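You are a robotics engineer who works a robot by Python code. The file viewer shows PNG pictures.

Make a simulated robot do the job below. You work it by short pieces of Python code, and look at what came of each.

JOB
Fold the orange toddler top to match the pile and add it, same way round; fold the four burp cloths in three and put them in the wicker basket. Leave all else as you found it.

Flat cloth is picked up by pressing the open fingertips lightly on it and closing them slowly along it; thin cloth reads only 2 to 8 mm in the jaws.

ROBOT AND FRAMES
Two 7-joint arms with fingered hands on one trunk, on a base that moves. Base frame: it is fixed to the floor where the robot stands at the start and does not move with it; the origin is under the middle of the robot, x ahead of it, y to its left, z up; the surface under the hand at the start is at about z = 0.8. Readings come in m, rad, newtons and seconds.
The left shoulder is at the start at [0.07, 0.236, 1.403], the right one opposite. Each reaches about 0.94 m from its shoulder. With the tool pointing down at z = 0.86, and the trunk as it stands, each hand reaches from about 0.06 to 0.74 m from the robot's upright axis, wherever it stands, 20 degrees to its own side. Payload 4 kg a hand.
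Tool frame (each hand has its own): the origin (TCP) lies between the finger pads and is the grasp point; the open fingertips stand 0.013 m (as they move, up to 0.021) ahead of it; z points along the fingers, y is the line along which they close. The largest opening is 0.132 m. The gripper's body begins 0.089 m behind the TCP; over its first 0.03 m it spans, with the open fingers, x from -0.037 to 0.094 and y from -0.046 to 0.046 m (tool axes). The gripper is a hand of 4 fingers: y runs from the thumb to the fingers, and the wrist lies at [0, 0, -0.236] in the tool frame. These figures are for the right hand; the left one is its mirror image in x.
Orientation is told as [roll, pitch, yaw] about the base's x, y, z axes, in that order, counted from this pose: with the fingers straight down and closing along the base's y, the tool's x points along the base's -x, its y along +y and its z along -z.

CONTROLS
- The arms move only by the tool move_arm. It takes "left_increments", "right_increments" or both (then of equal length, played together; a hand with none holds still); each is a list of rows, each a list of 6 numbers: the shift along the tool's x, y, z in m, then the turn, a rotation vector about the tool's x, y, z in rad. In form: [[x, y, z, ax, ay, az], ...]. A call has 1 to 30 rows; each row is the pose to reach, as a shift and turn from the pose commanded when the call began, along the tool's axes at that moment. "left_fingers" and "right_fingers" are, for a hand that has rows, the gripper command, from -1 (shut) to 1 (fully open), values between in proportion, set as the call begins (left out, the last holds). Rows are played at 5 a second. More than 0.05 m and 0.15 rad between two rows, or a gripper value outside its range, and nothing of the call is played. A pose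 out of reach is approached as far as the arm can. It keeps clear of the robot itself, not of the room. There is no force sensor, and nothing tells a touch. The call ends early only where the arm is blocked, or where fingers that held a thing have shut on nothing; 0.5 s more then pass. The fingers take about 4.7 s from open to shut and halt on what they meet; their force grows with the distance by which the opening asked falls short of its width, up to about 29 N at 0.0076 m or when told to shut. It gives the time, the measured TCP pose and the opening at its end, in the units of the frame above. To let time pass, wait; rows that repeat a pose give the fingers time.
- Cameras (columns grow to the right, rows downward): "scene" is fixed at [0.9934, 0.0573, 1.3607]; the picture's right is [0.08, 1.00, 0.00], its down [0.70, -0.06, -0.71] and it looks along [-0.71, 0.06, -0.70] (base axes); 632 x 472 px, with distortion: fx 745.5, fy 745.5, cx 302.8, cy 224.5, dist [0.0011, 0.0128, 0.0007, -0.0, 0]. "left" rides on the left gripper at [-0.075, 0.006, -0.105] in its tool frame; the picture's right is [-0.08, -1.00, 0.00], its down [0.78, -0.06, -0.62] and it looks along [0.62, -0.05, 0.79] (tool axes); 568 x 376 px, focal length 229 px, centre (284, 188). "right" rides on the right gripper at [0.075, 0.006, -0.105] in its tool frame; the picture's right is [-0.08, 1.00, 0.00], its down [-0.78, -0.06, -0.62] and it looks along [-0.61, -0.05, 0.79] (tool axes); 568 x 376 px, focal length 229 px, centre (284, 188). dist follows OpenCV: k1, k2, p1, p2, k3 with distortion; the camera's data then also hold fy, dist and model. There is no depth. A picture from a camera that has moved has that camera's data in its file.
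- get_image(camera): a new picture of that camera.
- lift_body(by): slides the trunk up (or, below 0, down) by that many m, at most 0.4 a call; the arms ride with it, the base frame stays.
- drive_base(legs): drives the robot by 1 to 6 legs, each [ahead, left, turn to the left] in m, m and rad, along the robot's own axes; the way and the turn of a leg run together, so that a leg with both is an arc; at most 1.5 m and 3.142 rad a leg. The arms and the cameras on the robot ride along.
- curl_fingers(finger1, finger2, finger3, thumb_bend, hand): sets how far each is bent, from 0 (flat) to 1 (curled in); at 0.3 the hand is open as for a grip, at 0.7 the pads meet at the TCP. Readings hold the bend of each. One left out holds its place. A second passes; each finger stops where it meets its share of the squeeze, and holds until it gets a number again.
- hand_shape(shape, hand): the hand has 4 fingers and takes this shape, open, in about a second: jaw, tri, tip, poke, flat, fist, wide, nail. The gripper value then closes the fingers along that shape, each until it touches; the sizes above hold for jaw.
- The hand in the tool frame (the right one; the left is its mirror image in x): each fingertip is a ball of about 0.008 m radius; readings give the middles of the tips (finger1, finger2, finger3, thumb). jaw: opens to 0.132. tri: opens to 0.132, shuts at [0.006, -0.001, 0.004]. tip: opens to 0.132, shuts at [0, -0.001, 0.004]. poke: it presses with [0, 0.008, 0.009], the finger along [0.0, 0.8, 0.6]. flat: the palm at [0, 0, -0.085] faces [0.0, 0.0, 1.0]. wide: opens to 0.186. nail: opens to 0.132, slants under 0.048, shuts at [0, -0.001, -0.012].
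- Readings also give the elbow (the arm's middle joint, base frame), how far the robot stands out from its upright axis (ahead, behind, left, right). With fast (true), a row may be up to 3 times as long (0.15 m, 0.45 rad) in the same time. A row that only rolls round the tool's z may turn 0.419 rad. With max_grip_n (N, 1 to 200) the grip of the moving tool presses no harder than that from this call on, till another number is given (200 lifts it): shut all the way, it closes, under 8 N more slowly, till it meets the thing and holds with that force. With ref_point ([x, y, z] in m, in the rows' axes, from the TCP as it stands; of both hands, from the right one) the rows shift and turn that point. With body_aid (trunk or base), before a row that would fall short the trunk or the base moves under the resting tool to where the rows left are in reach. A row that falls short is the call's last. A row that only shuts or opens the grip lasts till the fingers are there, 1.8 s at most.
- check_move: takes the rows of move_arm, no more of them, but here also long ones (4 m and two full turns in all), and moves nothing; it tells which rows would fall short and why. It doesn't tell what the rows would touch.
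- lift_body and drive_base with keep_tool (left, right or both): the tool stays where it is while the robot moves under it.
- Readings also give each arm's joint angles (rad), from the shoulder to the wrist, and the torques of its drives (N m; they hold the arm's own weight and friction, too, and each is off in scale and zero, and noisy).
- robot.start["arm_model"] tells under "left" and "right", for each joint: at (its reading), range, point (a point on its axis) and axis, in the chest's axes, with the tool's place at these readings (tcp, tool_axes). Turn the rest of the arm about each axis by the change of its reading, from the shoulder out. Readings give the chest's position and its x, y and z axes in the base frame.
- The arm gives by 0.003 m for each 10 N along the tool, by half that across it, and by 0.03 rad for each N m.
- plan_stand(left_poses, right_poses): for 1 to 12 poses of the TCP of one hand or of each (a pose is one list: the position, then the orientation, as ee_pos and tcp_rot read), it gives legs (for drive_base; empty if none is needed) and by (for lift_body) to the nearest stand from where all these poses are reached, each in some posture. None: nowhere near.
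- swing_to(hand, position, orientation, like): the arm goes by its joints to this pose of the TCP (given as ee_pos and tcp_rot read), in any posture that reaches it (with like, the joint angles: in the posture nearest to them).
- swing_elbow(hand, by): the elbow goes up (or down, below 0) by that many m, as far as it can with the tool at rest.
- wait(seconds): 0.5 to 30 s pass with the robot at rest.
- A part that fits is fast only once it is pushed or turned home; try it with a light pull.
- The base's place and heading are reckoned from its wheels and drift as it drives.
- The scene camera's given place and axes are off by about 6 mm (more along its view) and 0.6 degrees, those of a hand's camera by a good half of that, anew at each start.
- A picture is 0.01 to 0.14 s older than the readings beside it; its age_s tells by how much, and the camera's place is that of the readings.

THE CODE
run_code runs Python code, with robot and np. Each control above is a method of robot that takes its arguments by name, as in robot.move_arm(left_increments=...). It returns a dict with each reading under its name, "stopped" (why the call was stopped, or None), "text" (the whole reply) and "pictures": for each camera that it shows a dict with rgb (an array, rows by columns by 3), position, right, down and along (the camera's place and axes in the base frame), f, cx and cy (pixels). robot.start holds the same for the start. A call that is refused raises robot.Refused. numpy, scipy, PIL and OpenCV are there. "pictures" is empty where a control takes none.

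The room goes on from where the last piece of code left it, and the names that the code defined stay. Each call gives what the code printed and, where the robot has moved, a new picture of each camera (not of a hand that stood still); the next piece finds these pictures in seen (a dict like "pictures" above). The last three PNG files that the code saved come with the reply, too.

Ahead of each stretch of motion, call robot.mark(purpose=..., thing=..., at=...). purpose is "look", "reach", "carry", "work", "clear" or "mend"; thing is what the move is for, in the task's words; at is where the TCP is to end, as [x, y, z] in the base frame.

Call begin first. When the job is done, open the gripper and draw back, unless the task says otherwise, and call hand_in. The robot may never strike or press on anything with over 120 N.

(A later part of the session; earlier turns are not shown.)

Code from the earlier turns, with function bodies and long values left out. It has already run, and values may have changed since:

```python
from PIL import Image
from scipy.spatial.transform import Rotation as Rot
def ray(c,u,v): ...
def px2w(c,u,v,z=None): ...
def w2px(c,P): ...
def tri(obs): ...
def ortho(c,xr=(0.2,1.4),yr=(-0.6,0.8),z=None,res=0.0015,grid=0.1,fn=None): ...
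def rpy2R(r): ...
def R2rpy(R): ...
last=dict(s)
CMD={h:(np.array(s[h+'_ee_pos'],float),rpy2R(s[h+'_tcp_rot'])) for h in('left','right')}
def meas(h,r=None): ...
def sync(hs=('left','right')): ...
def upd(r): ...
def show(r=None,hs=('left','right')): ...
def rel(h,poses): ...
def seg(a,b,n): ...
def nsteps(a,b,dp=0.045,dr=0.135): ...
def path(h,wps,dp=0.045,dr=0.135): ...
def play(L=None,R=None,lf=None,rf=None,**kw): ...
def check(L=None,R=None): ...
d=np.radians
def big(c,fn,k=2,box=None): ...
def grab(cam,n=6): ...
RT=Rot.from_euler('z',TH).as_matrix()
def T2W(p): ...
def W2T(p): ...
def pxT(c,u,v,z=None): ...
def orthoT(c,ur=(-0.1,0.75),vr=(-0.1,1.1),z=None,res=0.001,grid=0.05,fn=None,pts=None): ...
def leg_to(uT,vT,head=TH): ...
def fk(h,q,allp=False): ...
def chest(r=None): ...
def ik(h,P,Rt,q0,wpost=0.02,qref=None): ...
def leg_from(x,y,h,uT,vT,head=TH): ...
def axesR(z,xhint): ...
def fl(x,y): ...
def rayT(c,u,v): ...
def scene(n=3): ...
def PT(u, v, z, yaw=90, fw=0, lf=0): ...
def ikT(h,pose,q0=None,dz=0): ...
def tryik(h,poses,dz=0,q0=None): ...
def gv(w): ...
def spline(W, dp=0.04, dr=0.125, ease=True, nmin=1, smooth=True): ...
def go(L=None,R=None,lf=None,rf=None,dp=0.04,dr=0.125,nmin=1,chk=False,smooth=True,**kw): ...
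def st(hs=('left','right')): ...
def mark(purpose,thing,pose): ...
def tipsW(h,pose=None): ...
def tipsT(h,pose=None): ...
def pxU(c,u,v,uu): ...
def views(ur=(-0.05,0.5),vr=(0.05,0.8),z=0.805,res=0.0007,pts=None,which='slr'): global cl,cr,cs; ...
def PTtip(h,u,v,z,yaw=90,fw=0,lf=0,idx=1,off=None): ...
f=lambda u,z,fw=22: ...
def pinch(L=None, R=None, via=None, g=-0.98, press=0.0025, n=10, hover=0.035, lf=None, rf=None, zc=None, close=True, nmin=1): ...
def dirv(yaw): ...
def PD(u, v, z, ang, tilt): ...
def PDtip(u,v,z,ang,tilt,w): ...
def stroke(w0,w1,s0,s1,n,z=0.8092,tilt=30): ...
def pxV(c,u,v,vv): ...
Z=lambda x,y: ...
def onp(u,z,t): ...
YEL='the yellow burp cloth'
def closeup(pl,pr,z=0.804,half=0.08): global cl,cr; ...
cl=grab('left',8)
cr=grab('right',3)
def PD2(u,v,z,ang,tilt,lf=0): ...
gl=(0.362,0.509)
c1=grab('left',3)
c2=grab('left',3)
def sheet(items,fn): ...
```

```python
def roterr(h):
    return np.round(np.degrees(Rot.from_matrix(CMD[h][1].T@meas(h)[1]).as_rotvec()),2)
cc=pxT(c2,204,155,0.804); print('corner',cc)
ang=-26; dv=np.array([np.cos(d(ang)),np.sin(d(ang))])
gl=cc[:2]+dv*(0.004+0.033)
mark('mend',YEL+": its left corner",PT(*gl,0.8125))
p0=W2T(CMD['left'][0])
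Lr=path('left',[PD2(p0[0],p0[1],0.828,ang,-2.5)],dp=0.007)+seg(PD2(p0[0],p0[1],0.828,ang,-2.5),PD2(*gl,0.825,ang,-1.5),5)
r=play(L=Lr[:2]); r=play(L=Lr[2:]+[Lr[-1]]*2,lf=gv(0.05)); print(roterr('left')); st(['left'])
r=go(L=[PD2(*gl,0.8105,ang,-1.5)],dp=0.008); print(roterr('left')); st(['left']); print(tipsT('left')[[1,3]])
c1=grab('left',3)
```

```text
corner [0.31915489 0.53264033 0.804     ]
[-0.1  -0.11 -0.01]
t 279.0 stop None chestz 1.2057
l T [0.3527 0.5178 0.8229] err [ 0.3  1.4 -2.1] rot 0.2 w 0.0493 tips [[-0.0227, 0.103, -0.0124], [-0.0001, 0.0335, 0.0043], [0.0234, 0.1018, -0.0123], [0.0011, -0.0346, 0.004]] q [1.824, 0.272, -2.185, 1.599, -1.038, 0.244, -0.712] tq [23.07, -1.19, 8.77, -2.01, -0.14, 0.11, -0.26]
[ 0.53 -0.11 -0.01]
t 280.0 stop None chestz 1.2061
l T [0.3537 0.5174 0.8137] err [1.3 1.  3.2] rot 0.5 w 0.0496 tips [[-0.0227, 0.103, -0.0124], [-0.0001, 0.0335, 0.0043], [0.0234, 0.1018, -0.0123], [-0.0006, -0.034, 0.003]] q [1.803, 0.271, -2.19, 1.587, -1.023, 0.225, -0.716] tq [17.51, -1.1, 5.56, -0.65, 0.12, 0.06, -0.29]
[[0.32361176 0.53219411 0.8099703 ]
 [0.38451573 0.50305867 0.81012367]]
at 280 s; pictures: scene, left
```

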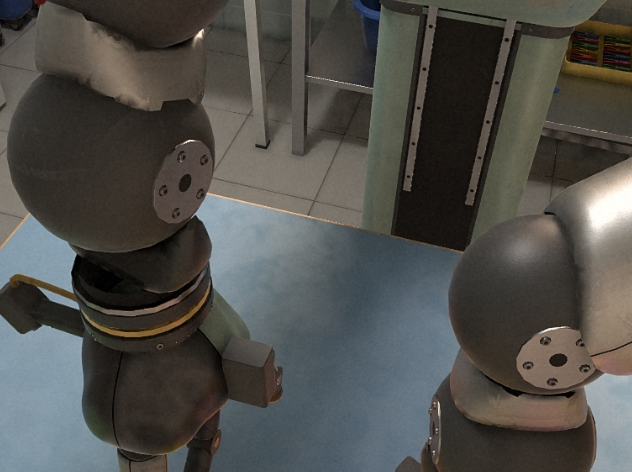

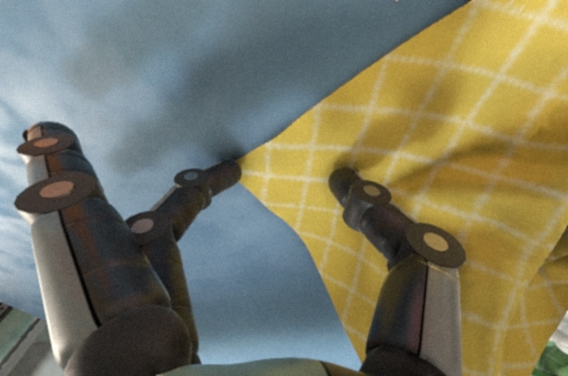

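```python
pp=PD2(*(gl+dv*0.002),0.8105,ang,-0.6)
r=play(L=[pp]*6,lf=gv(0.028),max_grip_n=7); print(roterr('left')); st(['left']); print(tipsT('left')[[1,3]])
c2=grab('left',3)
sheet([(c1,(200,100,380,250),3.3),(c2,(200,100,380,250),3.3)],'a.png')
```

```text
[ 0.54  0.   -0.01]
t 281.6 stop None chestz 1.2058
l T [0.3564 0.5162 0.812 ] err [2.2 0.7 1.5] rot 0.5 w 0.023 tips [[-0.0236, 0.0877, -0.0004], [-0.0001, 0.013, 0.0036], [0.0229, 0.0845, 0.0005], [-0.0002, -0.0172, 0.0012]] q [1.801, 0.279, -2.189, 1.595, -1.012, 0.206, -0.712] tq [19.22, -1.36, 6.39, -0.46, -0.6, 0.6, -0.23]
[[0.34474898 0.52201024 0.808413  ]
 [0.3719409  0.50886513 0.8107828 ]]
at 282 s; pictures: scene, left, a.png
```

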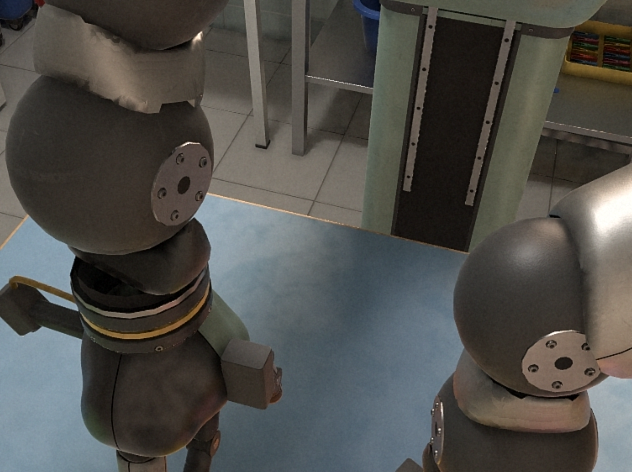

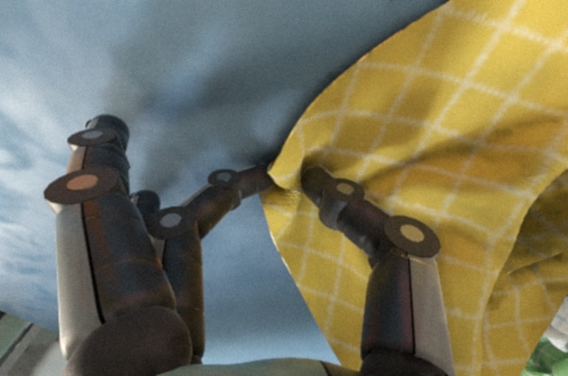

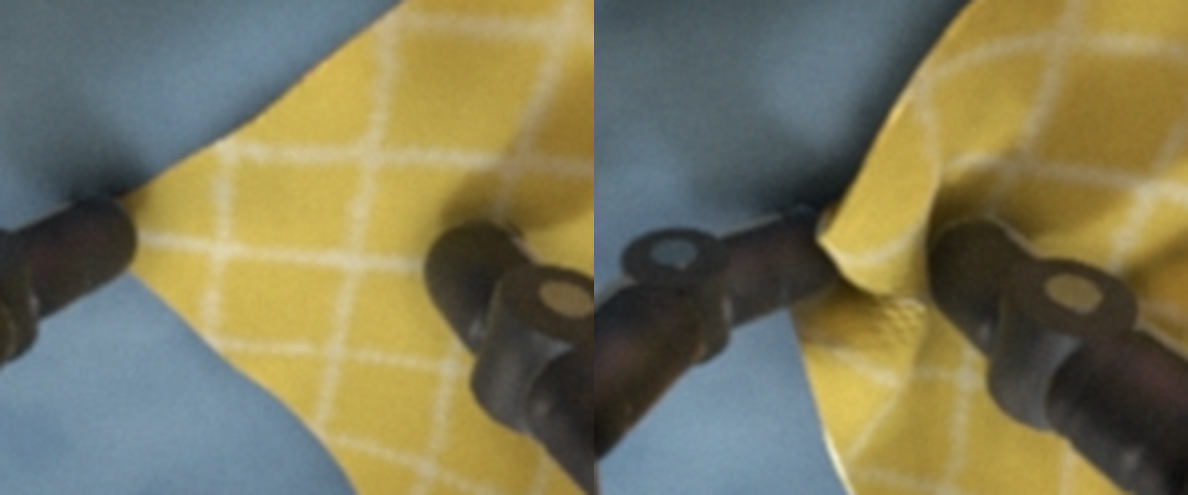

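```python
pp=PD2(*(gl+dv*0.002),0.812,ang,-0.6)
r=play(L=[pp]*5,lf=-1,max_grip_n=12); st(['left'])
mark('work',YEL+": spread it",PT(0.38,0.555,0.95))
r=go(L=[PT(0.358,0.52,0.85,66,0,-2),PT(0.38,0.555,0.95,75,0,-3)],dp=[0.018,0.03]); st()
```

```text
t 283.1 stop None chestz 1.2058
l T [0.3557 0.5168 0.8122] err [1.5 1.3 0.2] rot 0.2 w 0.0113 tips [[-0.0229, 0.077, 0.0039], [-0.0003, 0.008, 0.0018], [0.0227, 0.0785, 0.0041], [-0.0008, -0.0091, 0.0012]] q [1.801, 0.276, -2.189, 1.593, -1.016, 0.211, -0.714] tq [20.61, -1.84, 7.13, -0.86, -0.11, 0.34, -0.24]
t 284.9 stop None chestz 1.2053
l T [0.3803 0.5575 0.9484] err [ 0.3  2.5 -1.6] rot 0.5 w 0.0078 tips [[-0.0226, 0.0771, 0.004], [0.0006, 0.0075, 0.0031], [0.0227, 0.0785, 0.0041], [0.0008, -0.0101, 0.0023]] q [2.032, 0.429, -2.107, 1.625, -1.164, 0.421, -0.658] tq [22.71, -2.48, 9.33, -3.54, 0.0, 0.14, -0.17]
r T [0.389  0.3549 0.9505] err [-1.  -0.1  0.5] rot 0.5 w 0.0 tips [[0.0236, 0.0763, 0.0034], [-0.0006, 0.0078, 0.0076], [-0.0235, 0.0779, 0.0041], [0.0005, -0.0103, 0.0042]] q [2.016, 0.274, -2.07, 1.571, -1.121, 0.391, -0.279] tq [19.82, 0.81, 7.82, -3.03, 0.11, -0.04, 0.08]
at 285 s; pictures: scene, left
```

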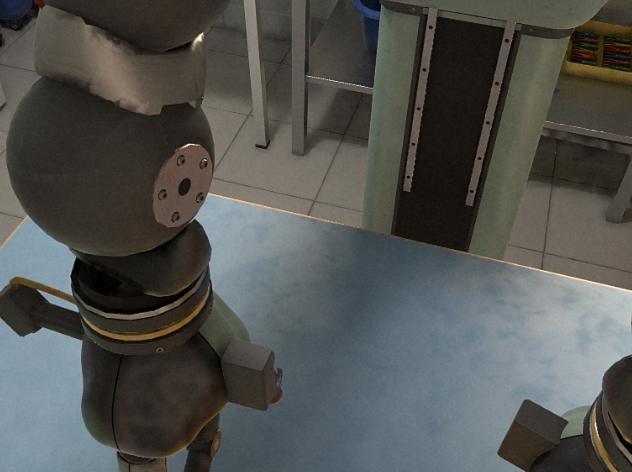

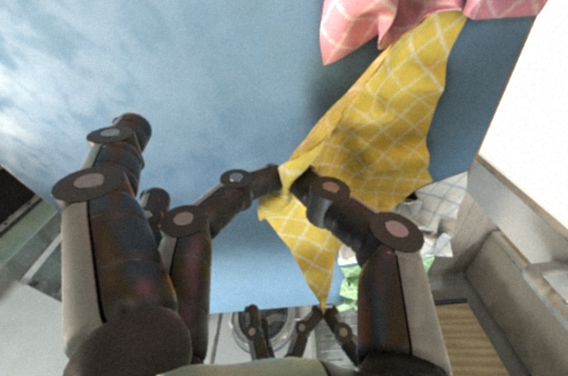

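```python
Lw=[PT(0.365,0.535,1.02,80,3,-5),PT(0.34,0.507,1.095,85,5,-8)]; Rw=[PT(0.37,0.322,1.02,90,4,5),PT(0.34,0.29,1.095,90,5,8)]
go(L=Lw,R=Rw,chk=True)
r=go(L=Lw,R=Rw,dp=0.028); st()
```

```text
6 rows every row is in reach
t 287.9 stop None chestz 1.2057
l T [0.3404 0.5084 1.0935] err [ 0.4  1.4 -1.5] rot 0.2 w 0.0078 tips [[-0.0226, 0.0771, 0.004], [0.0006, 0.0075, 0.0031], [0.0227, 0.0785, 0.0041], [0.0008, -0.0101, 0.0023]] q [2.293, 0.469, -1.958, 1.789, -1.218, 0.562, -0.304] tq [19.2, -2.49, 8.96, -5.01, 0.21, 0.0, -0.14]
r T [0.3388 0.2883 1.0955] err [-1.2 -1.7  0.5] rot 0.5 w 0.0 tips [[0.0236, 0.0763, 0.0034], [-0.0006, 0.0078, 0.0076], [-0.0235, 0.0779, 0.0041], [0.0005, -0.0103, 0.0042]] q [2.293, 0.571, -1.957, 1.808, -1.274, 0.559, -0.325] tq [16.8, -1.74, 8.18, -3.69, 0.25, -0.08, 0.1]
at 288 s; pictures: scene, right, left
```

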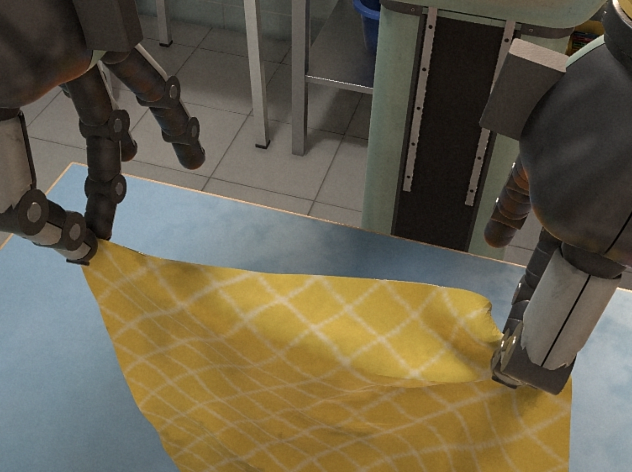

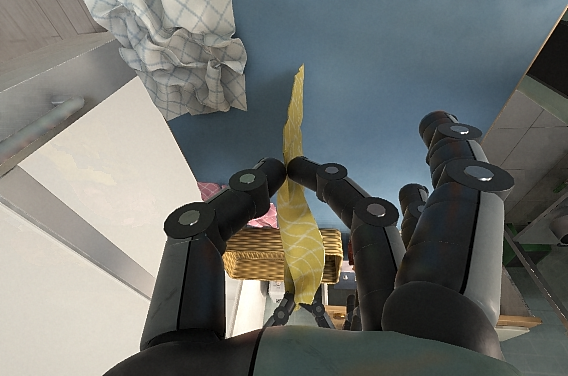

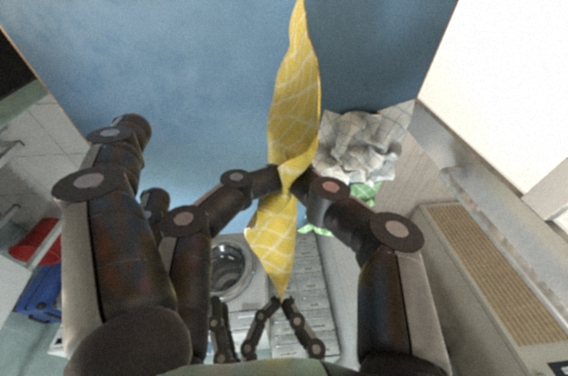

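```python
cr=grab('right',3); cl=grab('left',5); cs=scene()
big(cr,'a.png',k=4,box=(230,50,370,330)); big(cl,'b.png',k=3.5,box=(210,0,370,320))
# right bottom corner: ray from the right camera at several assumed v
for vv in (0.26,0.275,0.29,0.31): print('BR',np.round(pxV(cr,303,65,vv),3))
for p in [(97,238),(490,295),(572,380),(130,400),(178,470),(570,470)]: print(p,np.round(pxU(cs,*p,0.335),3),np.round(pxU(cs,*p,0.30),3))
print(W2T(cl['position']),W2T(cr['position']))
print(np.round(W2T(tri([(cs,490,295),(cr,302,304)])[0]),3))
```

```text
BR [0.33 0.26 1.01]
BR [0.331 0.275 0.965]
BR [0.332 0.29  0.921]
BR [0.333 0.31  0.861]
(97, 238) [0.335 0.3   1.094] [0.3   0.271 1.051]
(490, 295) [0.335 0.491 1.121] [0.3   0.493 1.082]
(572, 380) [0.335 0.535 1.078] [0.3   0.544 1.033]
(130, 400) [0.335 0.291 0.942] [0.3   0.261 0.874]
(178, 470) [0.335 0.315 0.862] [0.3   0.288 0.782]
(570, 470) [0.335 0.552 1.005] [0.3   0.564 0.948]
[0.33251864 0.59739642 1.187     ] [0.32513573 0.20017801 1.1874    ]
[0.329 0.491 1.106]
at 292 s; pictures: a.png, b.png
```

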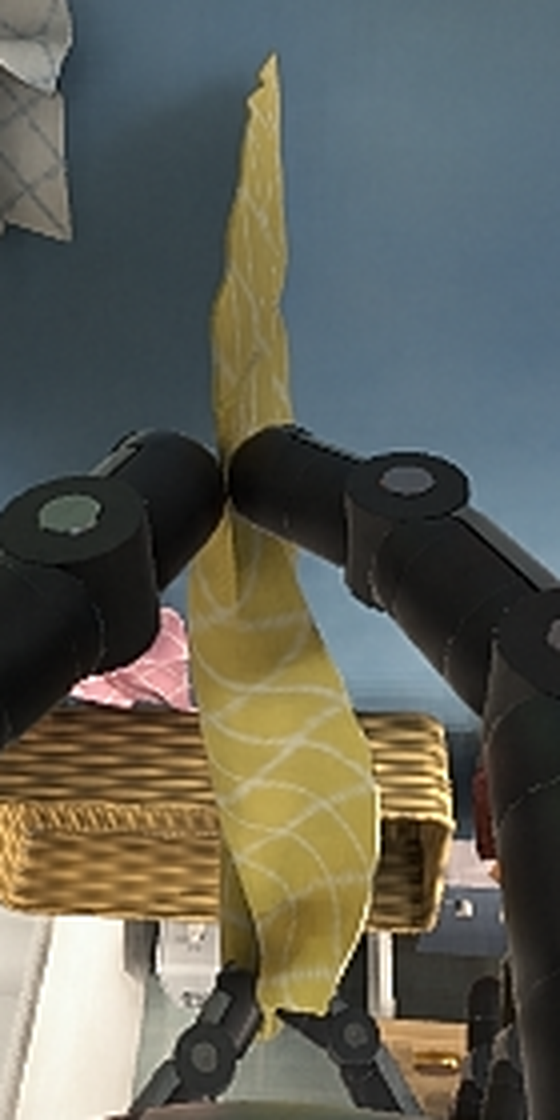

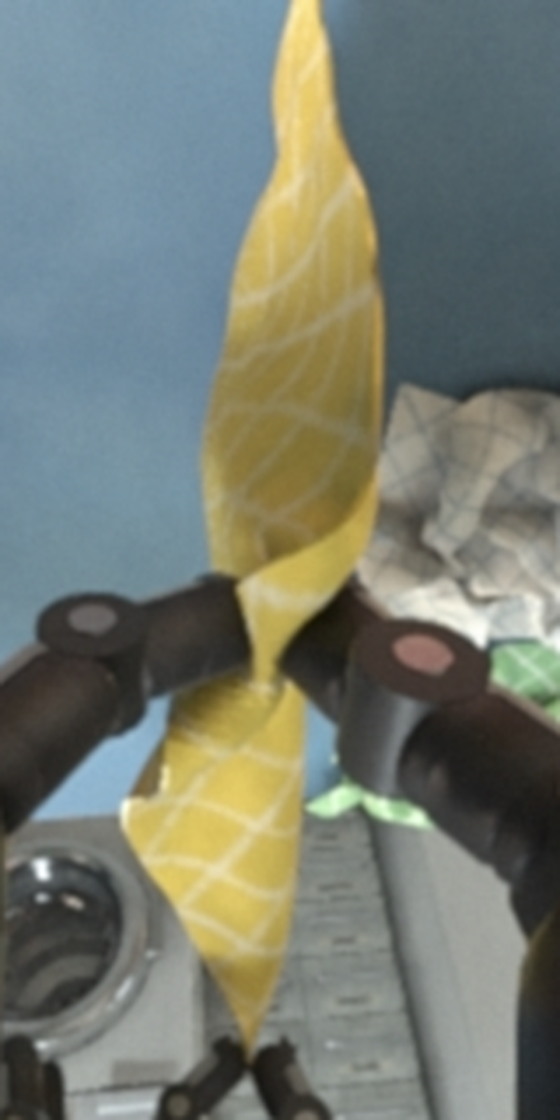

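```python
Lw=[PT(0.392,0.503,1.075,85,5,-7),PT(0.36,0.503,1.03,85,4,-6),PT(0.26,0.503,0.94,85,2,-3),PT(0.165,0.503,0.862,85,0,0)]
Rw=[PT(0.392,0.286,1.10,90,5,7),PT(0.36,0.286,1.058,90,4,6),PT(0.255,0.286,0.965,90,2,3),PT(0.155,0.286,0.886,90,0,0)]
go(L=Lw,R=Rw,chk=True)
mark('work',YEL+": lay it flat",Rw[-1])
r=go(L=Lw,R=Rw,dp=0.026); st()
views(ur=(0.08,0.46),vr=(0.2,0.62),z=0.804,res=0.0005)
```

```text
11 rows every row is in reach
t 298.9 stop None chestz 1.207
l T [0.1656 0.505  0.8598] err [ 0.6  2.  -2.2] rot 0.3 w 0.0078 tips [[-0.0226, 0.0771, 0.004], [0.0006, 0.0075, 0.0031], [0.0227, 0.0785, 0.0041], [0.0001, -0.0091, 0.0021]] q [1.92, 0.363, -2.072, 2.299, -1.079, 0.003, 0.202] tq [17.26, -1.88, 8.06, -0.39, 0.06, 0.01, -0.16]
r T [0.154  0.2859 0.8863] err [-1.  -0.1  0.3] rot 0.6 w 0.0 tips [[0.0236, 0.0763, 0.0034], [-0.0006, 0.0078, 0.0076], [-0.0235, 0.0779, 0.0041], [0.0005, -0.0103, 0.0042]] q [1.981, 0.552, -2.056, 2.423, -1.134, 0.038, 0.216] tq [13.96, -0.96, 6.33, -0.18, -0.03, 0.03, 0.06]
at 299 s; pictures: scene, right, left, s.png, l.png, r.png
```

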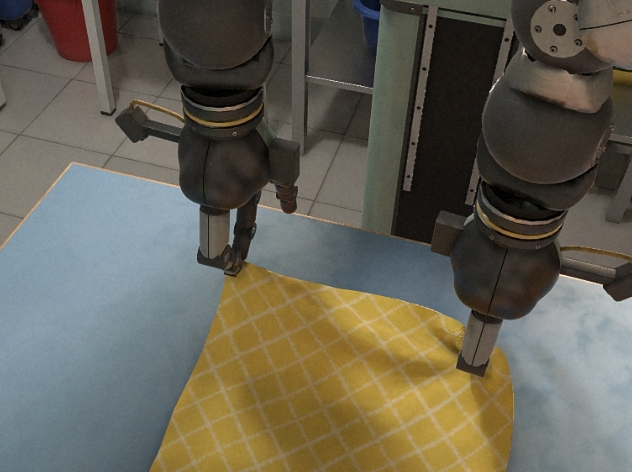

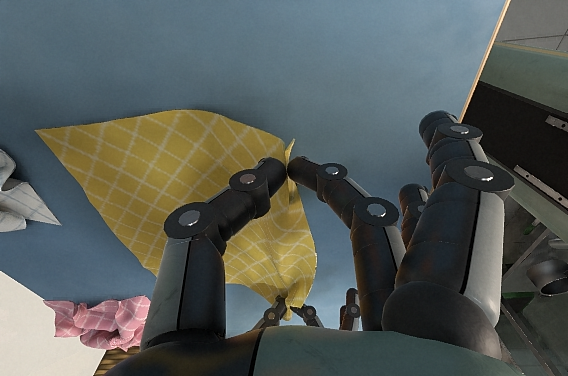

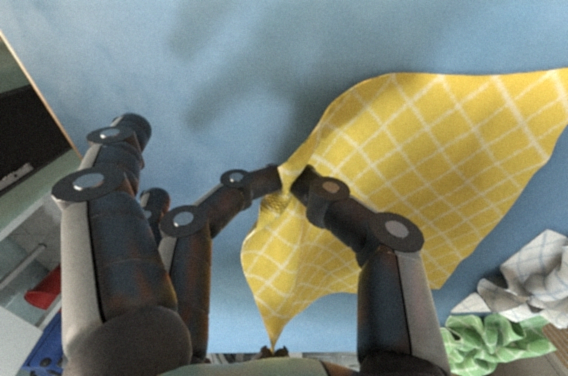

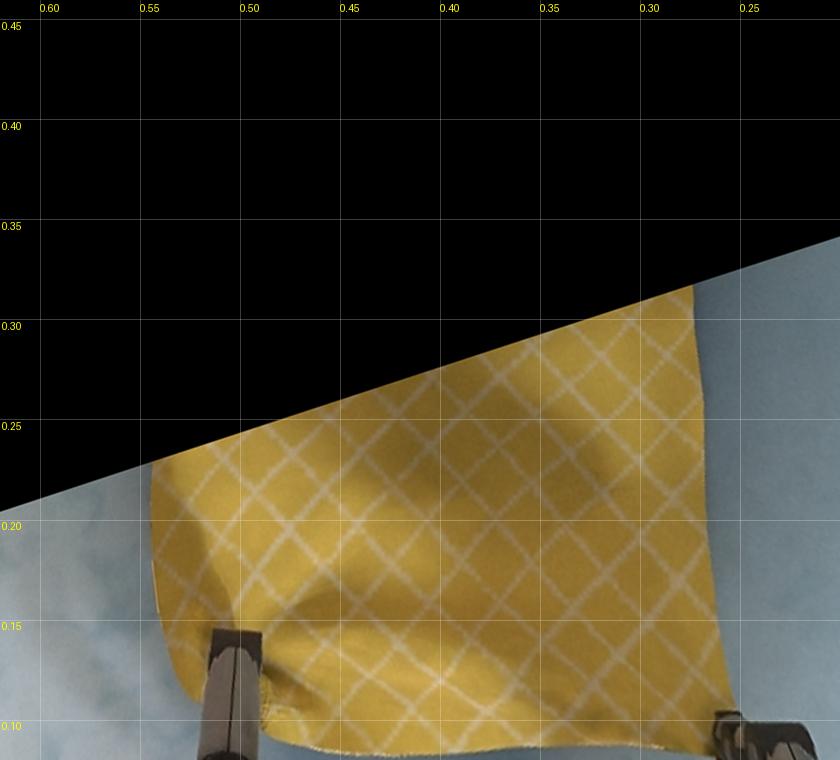

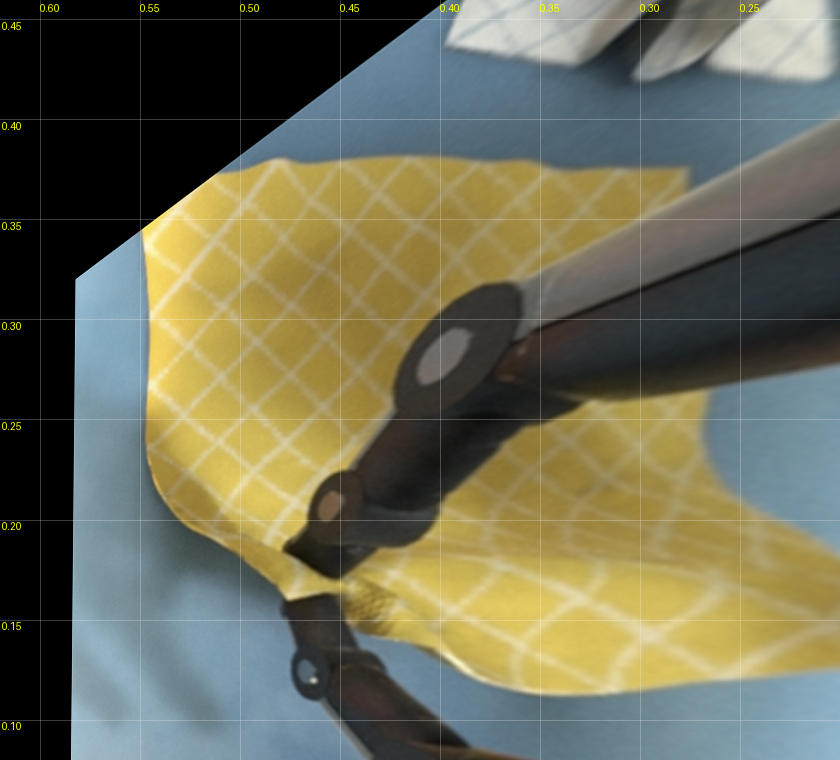

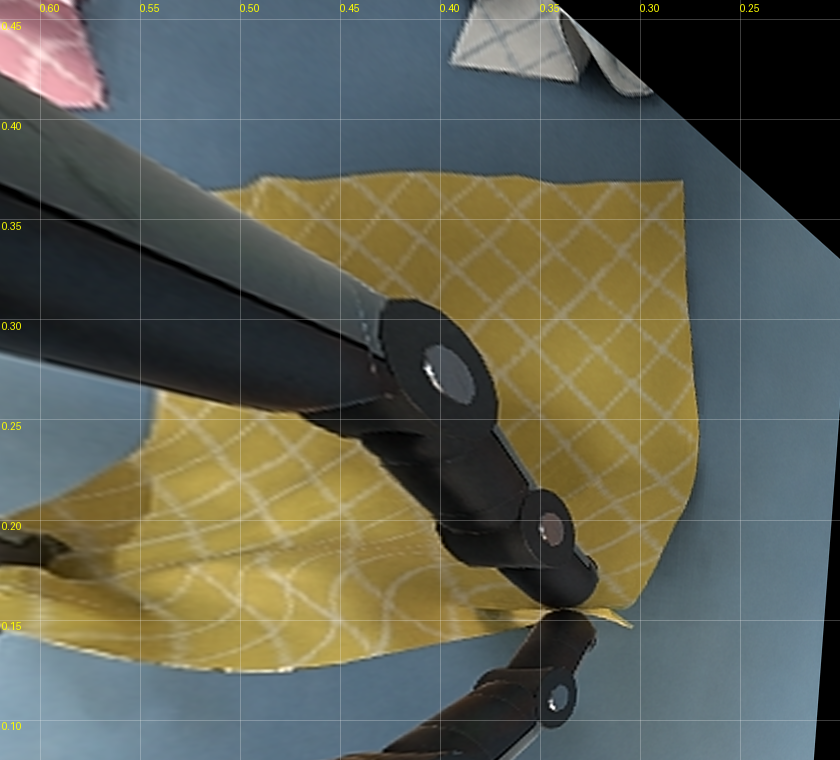

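```python
Lw=[PT(0.192,0.504,0.858,87,-8,0),PT(0.222,0.505,0.842,88,-16,0),PT(0.237,0.505,0.826,88,-22,0)]
Rw=[PT(0.198,0.286,0.878,90,-8,0),PT(0.24,0.286,0.85,90,-16,0),PT(0.259,0.286,0.826,90,-22,0)]
mark('work',YEL+": first fold",Rw[-1])
r=go(L=Lw,R=Rw,dp=0.018); st()
views(ur=(0.12,0.42),vr=(0.2,0.62),z=0.806,res=0.0005)
```

```text
t 301.1 stop None chestz 1.2057
l T [0.2375 0.5074 0.8236] err [ 0.5  2.4 -2.4] rot 0.4 w 0.0077 tips [[-0.0226, 0.0771, 0.004], [0.0006, 0.0075, 0.0031], [0.0227, 0.0785, 0.0041], [0.0001, -0.0091, 0.0021]] q [1.785, 0.286, -2.155, 1.695, -1.098, 0.513, -0.237] tq [22.18, -1.73, 8.93, -0.7, -0.13, 0.37, -0.12]
r T [0.2589 0.2874 0.8264] err [-0.1  1.4  0.4] rot 0.6 w 0.0 tips [[0.0236, 0.0763, 0.0034], [-0.0001, 0.0075, 0.007], [-0.0235, 0.0779, 0.0041], [0.0005, -0.0103, 0.0042]] q [1.796, 0.356, -2.185, 1.648, -1.145, 0.531, -0.349] tq [19.75, 0.73, 7.53, -0.71, -0.17, 0.35, 0.12]
at 301 s; pictures: scene, right, left, s.png, l.png, r.png
```

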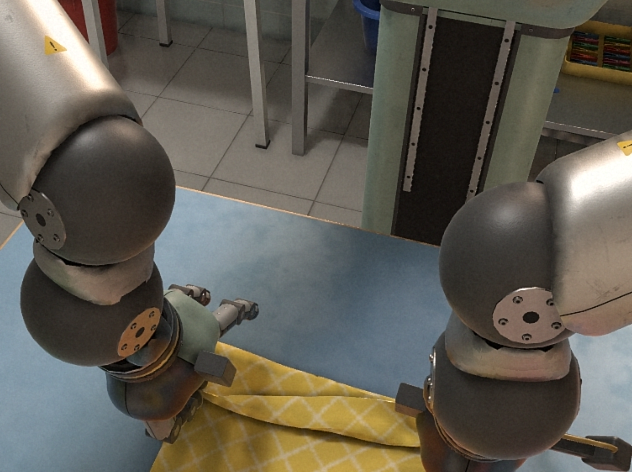

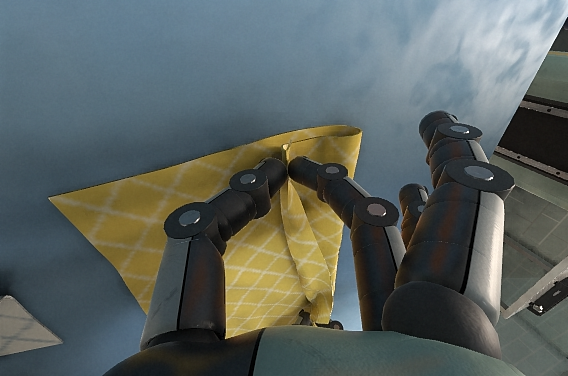

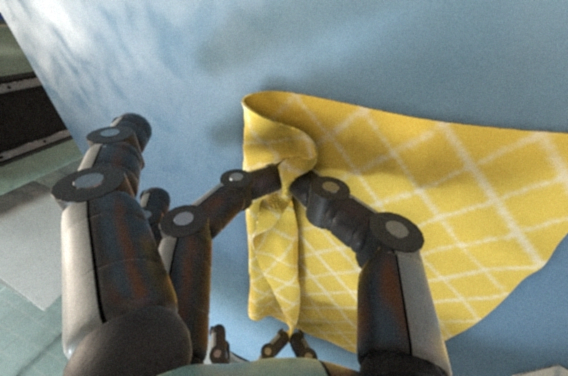

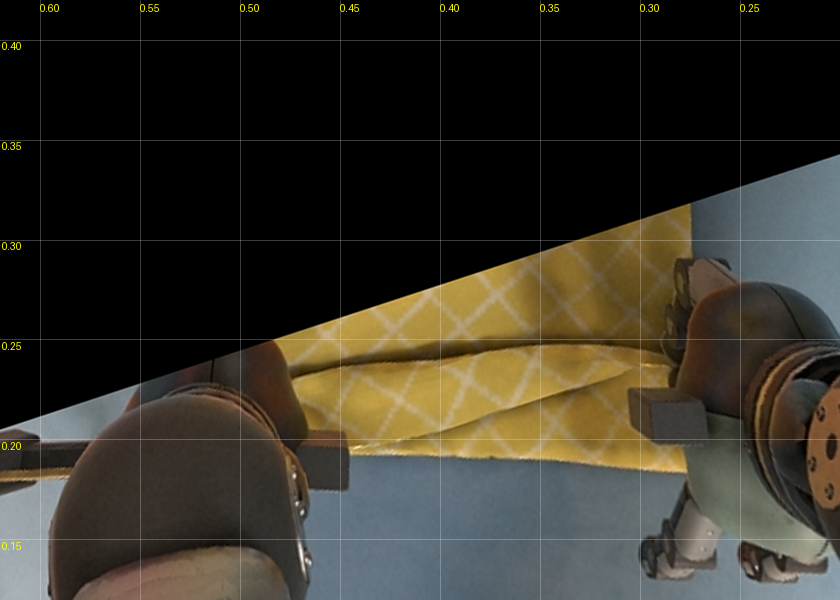

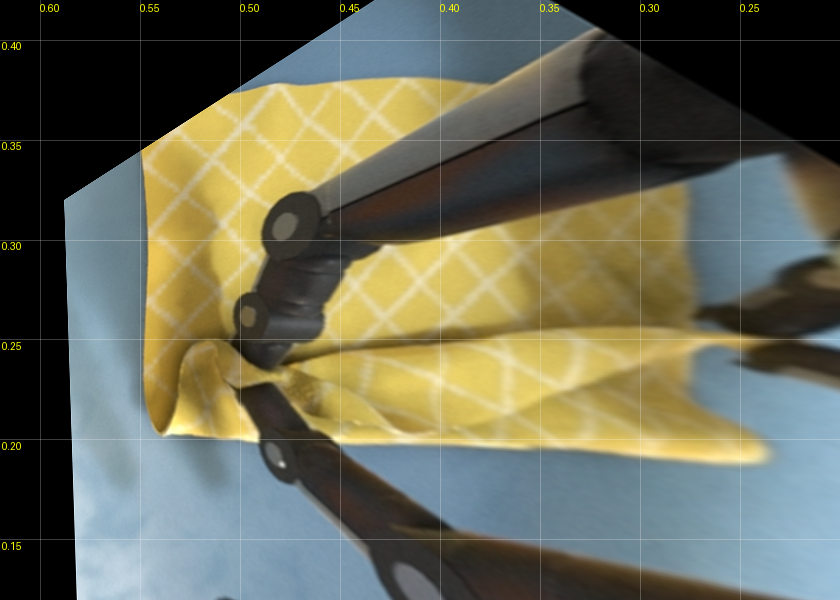

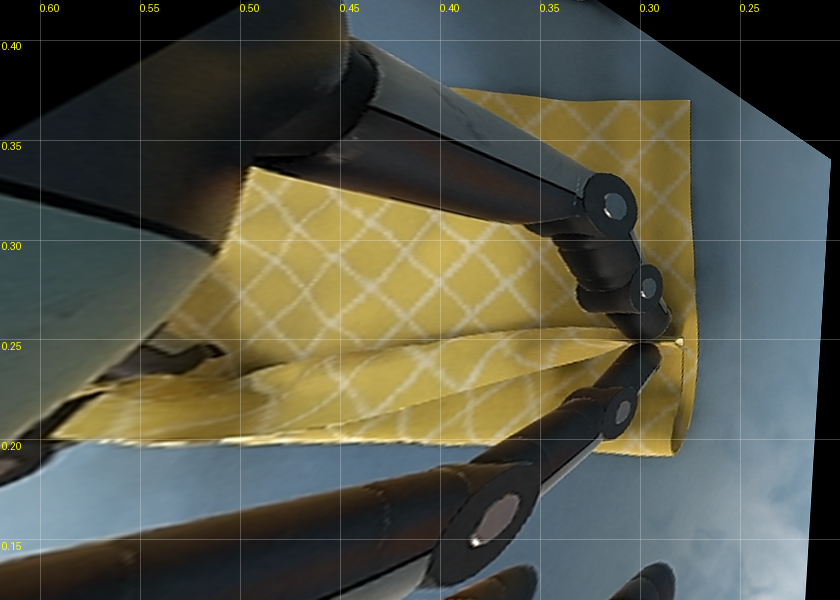

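```python
st()
```

```text
t 301.1 stop None chestz 1.2057
l T [0.2375 0.5074 0.8236] err [ 0.5  2.4 -2.4] rot 0.4 w 0.0077 tips [[-0.0226, 0.0771, 0.004], [0.0006, 0.0075, 0.0031], [0.0227, 0.0785, 0.0041], [0.0001, -0.0091, 0.0021]] q [1.785, 0.286, -2.155, 1.695, -1.098, 0.513, -0.237] tq [22.18, -1.73, 8.93, -0.7, -0.13, 0.37, -0.12]
r T [0.2589 0.2874 0.8264] err [-0.1  1.4  0.4] rot 0.6 w 0.0 tips [[0.0236, 0.0763, 0.0034], [-0.0001, 0.0075, 0.007], [-0.0235, 0.0779, 0.0041], [0.0005, -0.0103, 0.0042]] q [1.796, 0.356, -2.185, 1.648, -1.145, 0.531, -0.349] tq [19.75, 0.73, 7.53, -0.71, -0.17, 0.35, 0.12]
at 301 s; pictures: none, as the robot has not moved
```

```python
views(ur=(0.05,0.55),vr=(0.15,0.7),z=0.808,res=0.0007)
```

```text
at 301 s; pictures: s.png, l.png, r.png
```

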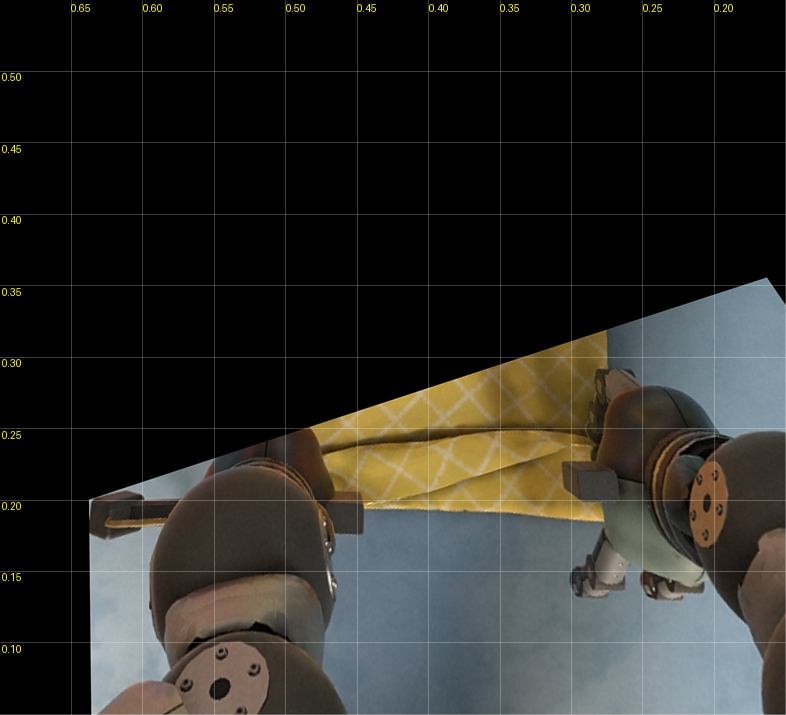

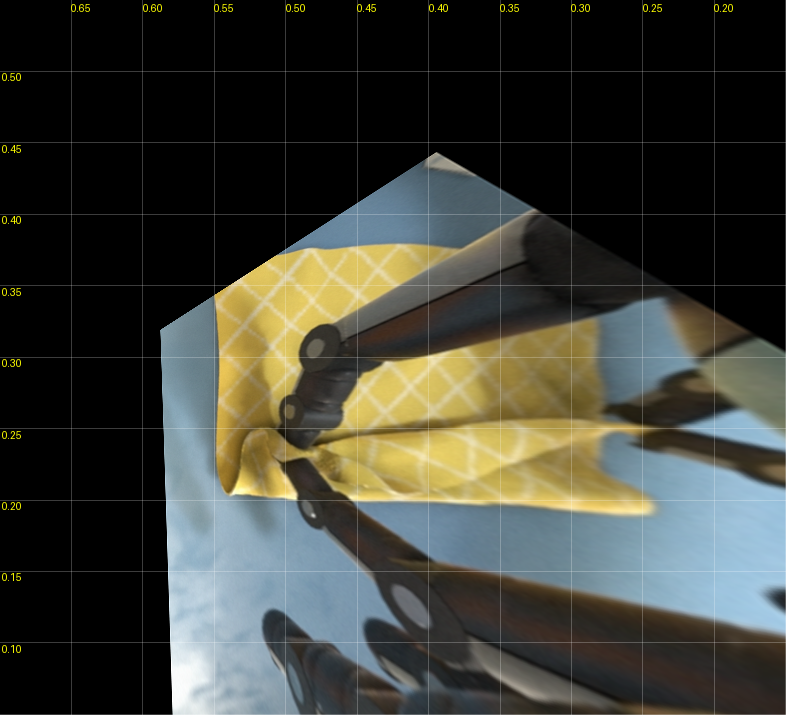

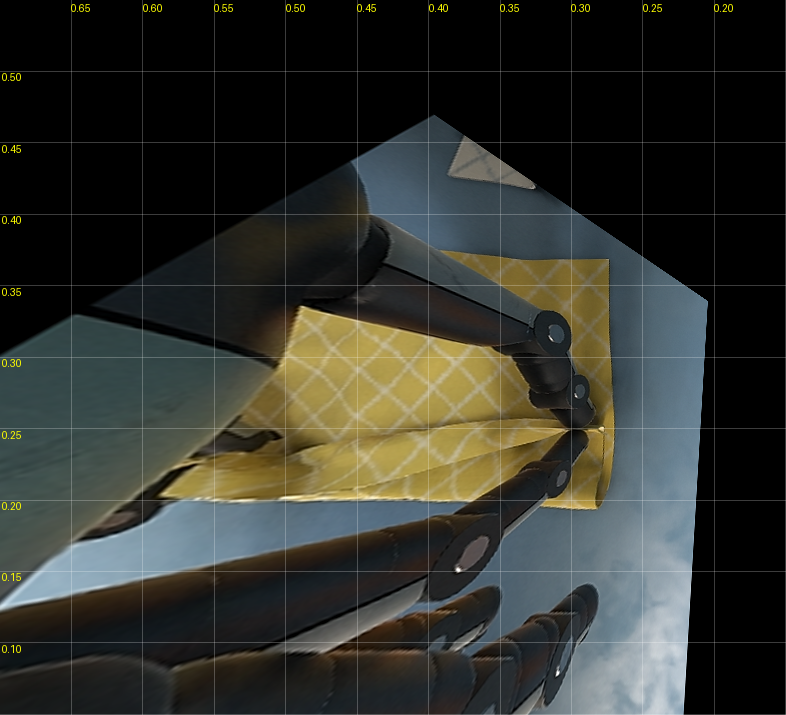

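```python
big(cl,'l.png',2); big(cr,'r.png',2); big(cs,'s.png',1.6)
```

```text
at 301 s; pictures: l.png, r.png, s.png
```

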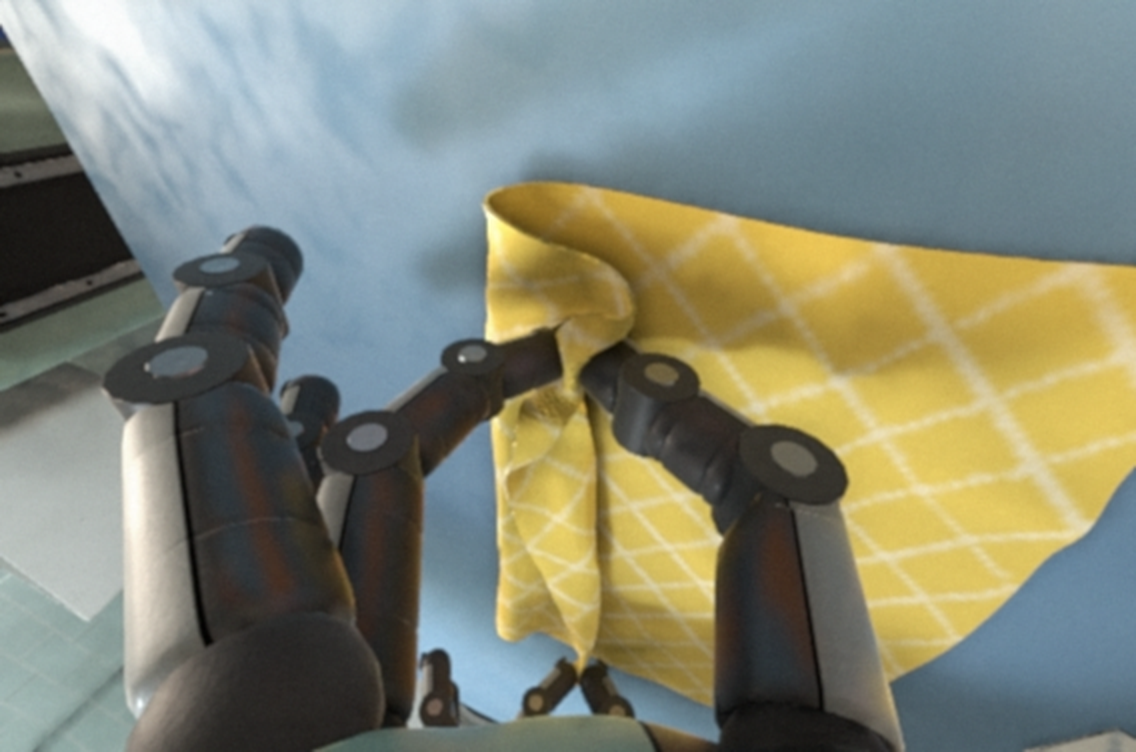

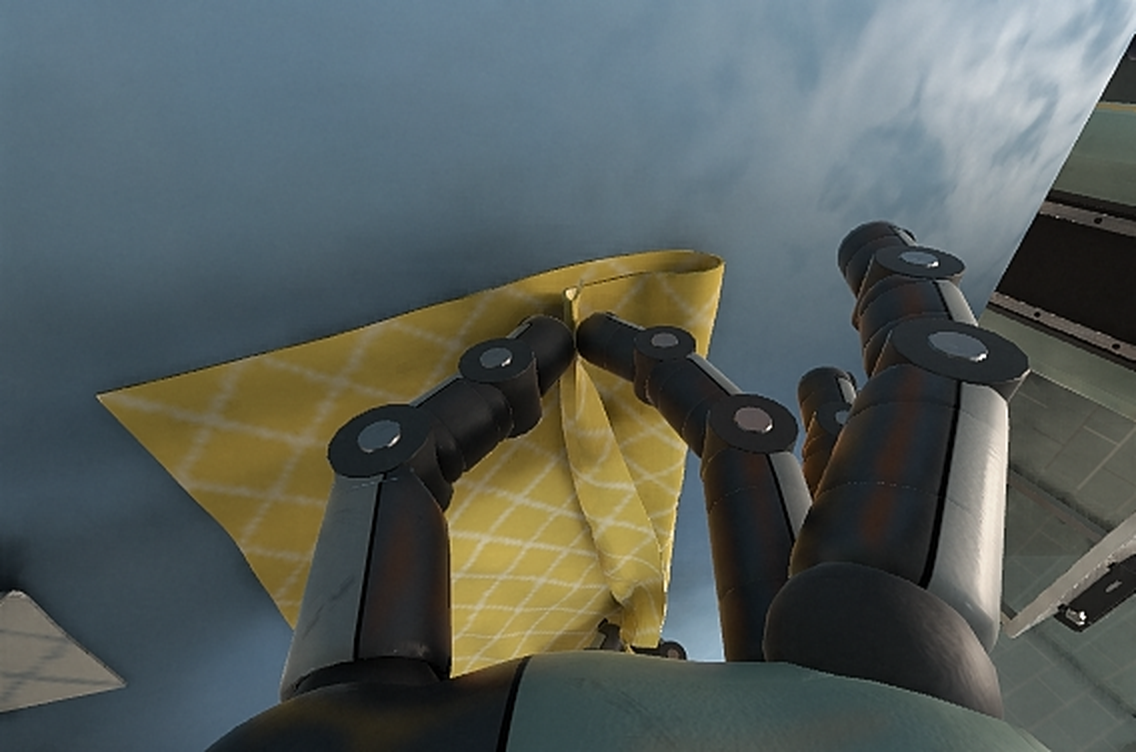

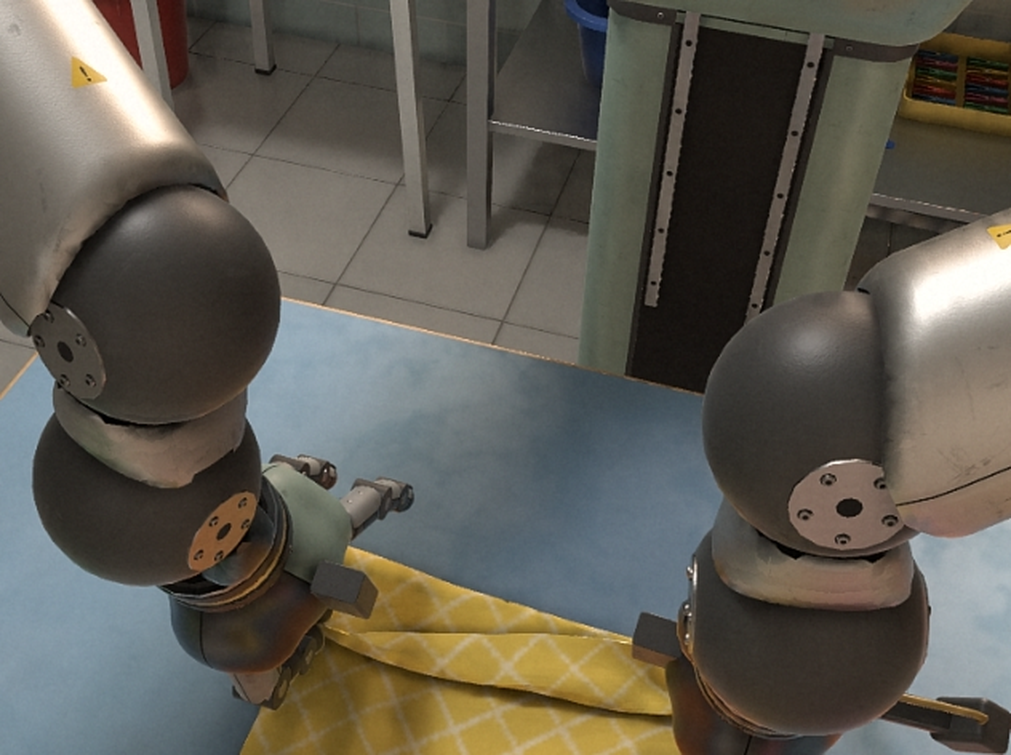

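```python
Lw=[PT(0.243,0.505,0.825,88,-8,0),PT(0.285,0.512,0.824,90,-3,0),PT(0.30,0.515,0.86,90,0,0),PT(0.27,0.51,0.91,90,0,0)]
Rw=[PT(0.263,0.286,0.825,90,-8,0),PT(0.290,0.286,0.824,90,-3,0),PT(0.30,0.29,0.86,90,0,0),PT(0.27,0.31,0.91,90,0,0)]
mark('clear',YEL,Lw[-1])
go(L=Lw,R=Rw,lf=gv(0.03),rf=gv(0.03),dp=[0.01,0.012,0.025,0.035],dr=0.07)
st()
views(ur=(0.05,0.55),vr=(0.15,0.7),z=0.808,res=0.0007)
```

```text
t 304.0 stop None chestz 1.2055
l T [0.2707 0.5124 0.9077] err [ 0.7  2.4 -2.3] rot 0.1 w 0.0294 tips [[-0.0227, 0.1015, -0.0126], [-0.0001, 0.0228, 0.006], [0.0233, 0.1022, -0.0117], [-0.0005, -0.0242, 0.0044]] q [2.016, 0.394, -2.072, 2.005, -1.114, 0.236, -0.003] tq [20.08, -0.62, 8.77, -2.36, -0.04, 0.11, -0.26]
r T [0.2694 0.31   0.91  ] err [-0.6 -0.   0. ] rot 0.6 w 0.0328 tips [[0.0231, 0.1023, -0.0118], [-0.0005, 0.0247, 0.005], [-0.0223, 0.1027, -0.0122], [0.0001, -0.0252, 0.0029]] q [2.012, 0.454, -2.061, 2.028, -1.134, 0.225, -0.054] tq [16.69, -0.38, 7.62, -1.82, 0.06, 0.08, 0.04]
at 304 s; pictures: scene, right, left, s.png, l.png, r.png
```

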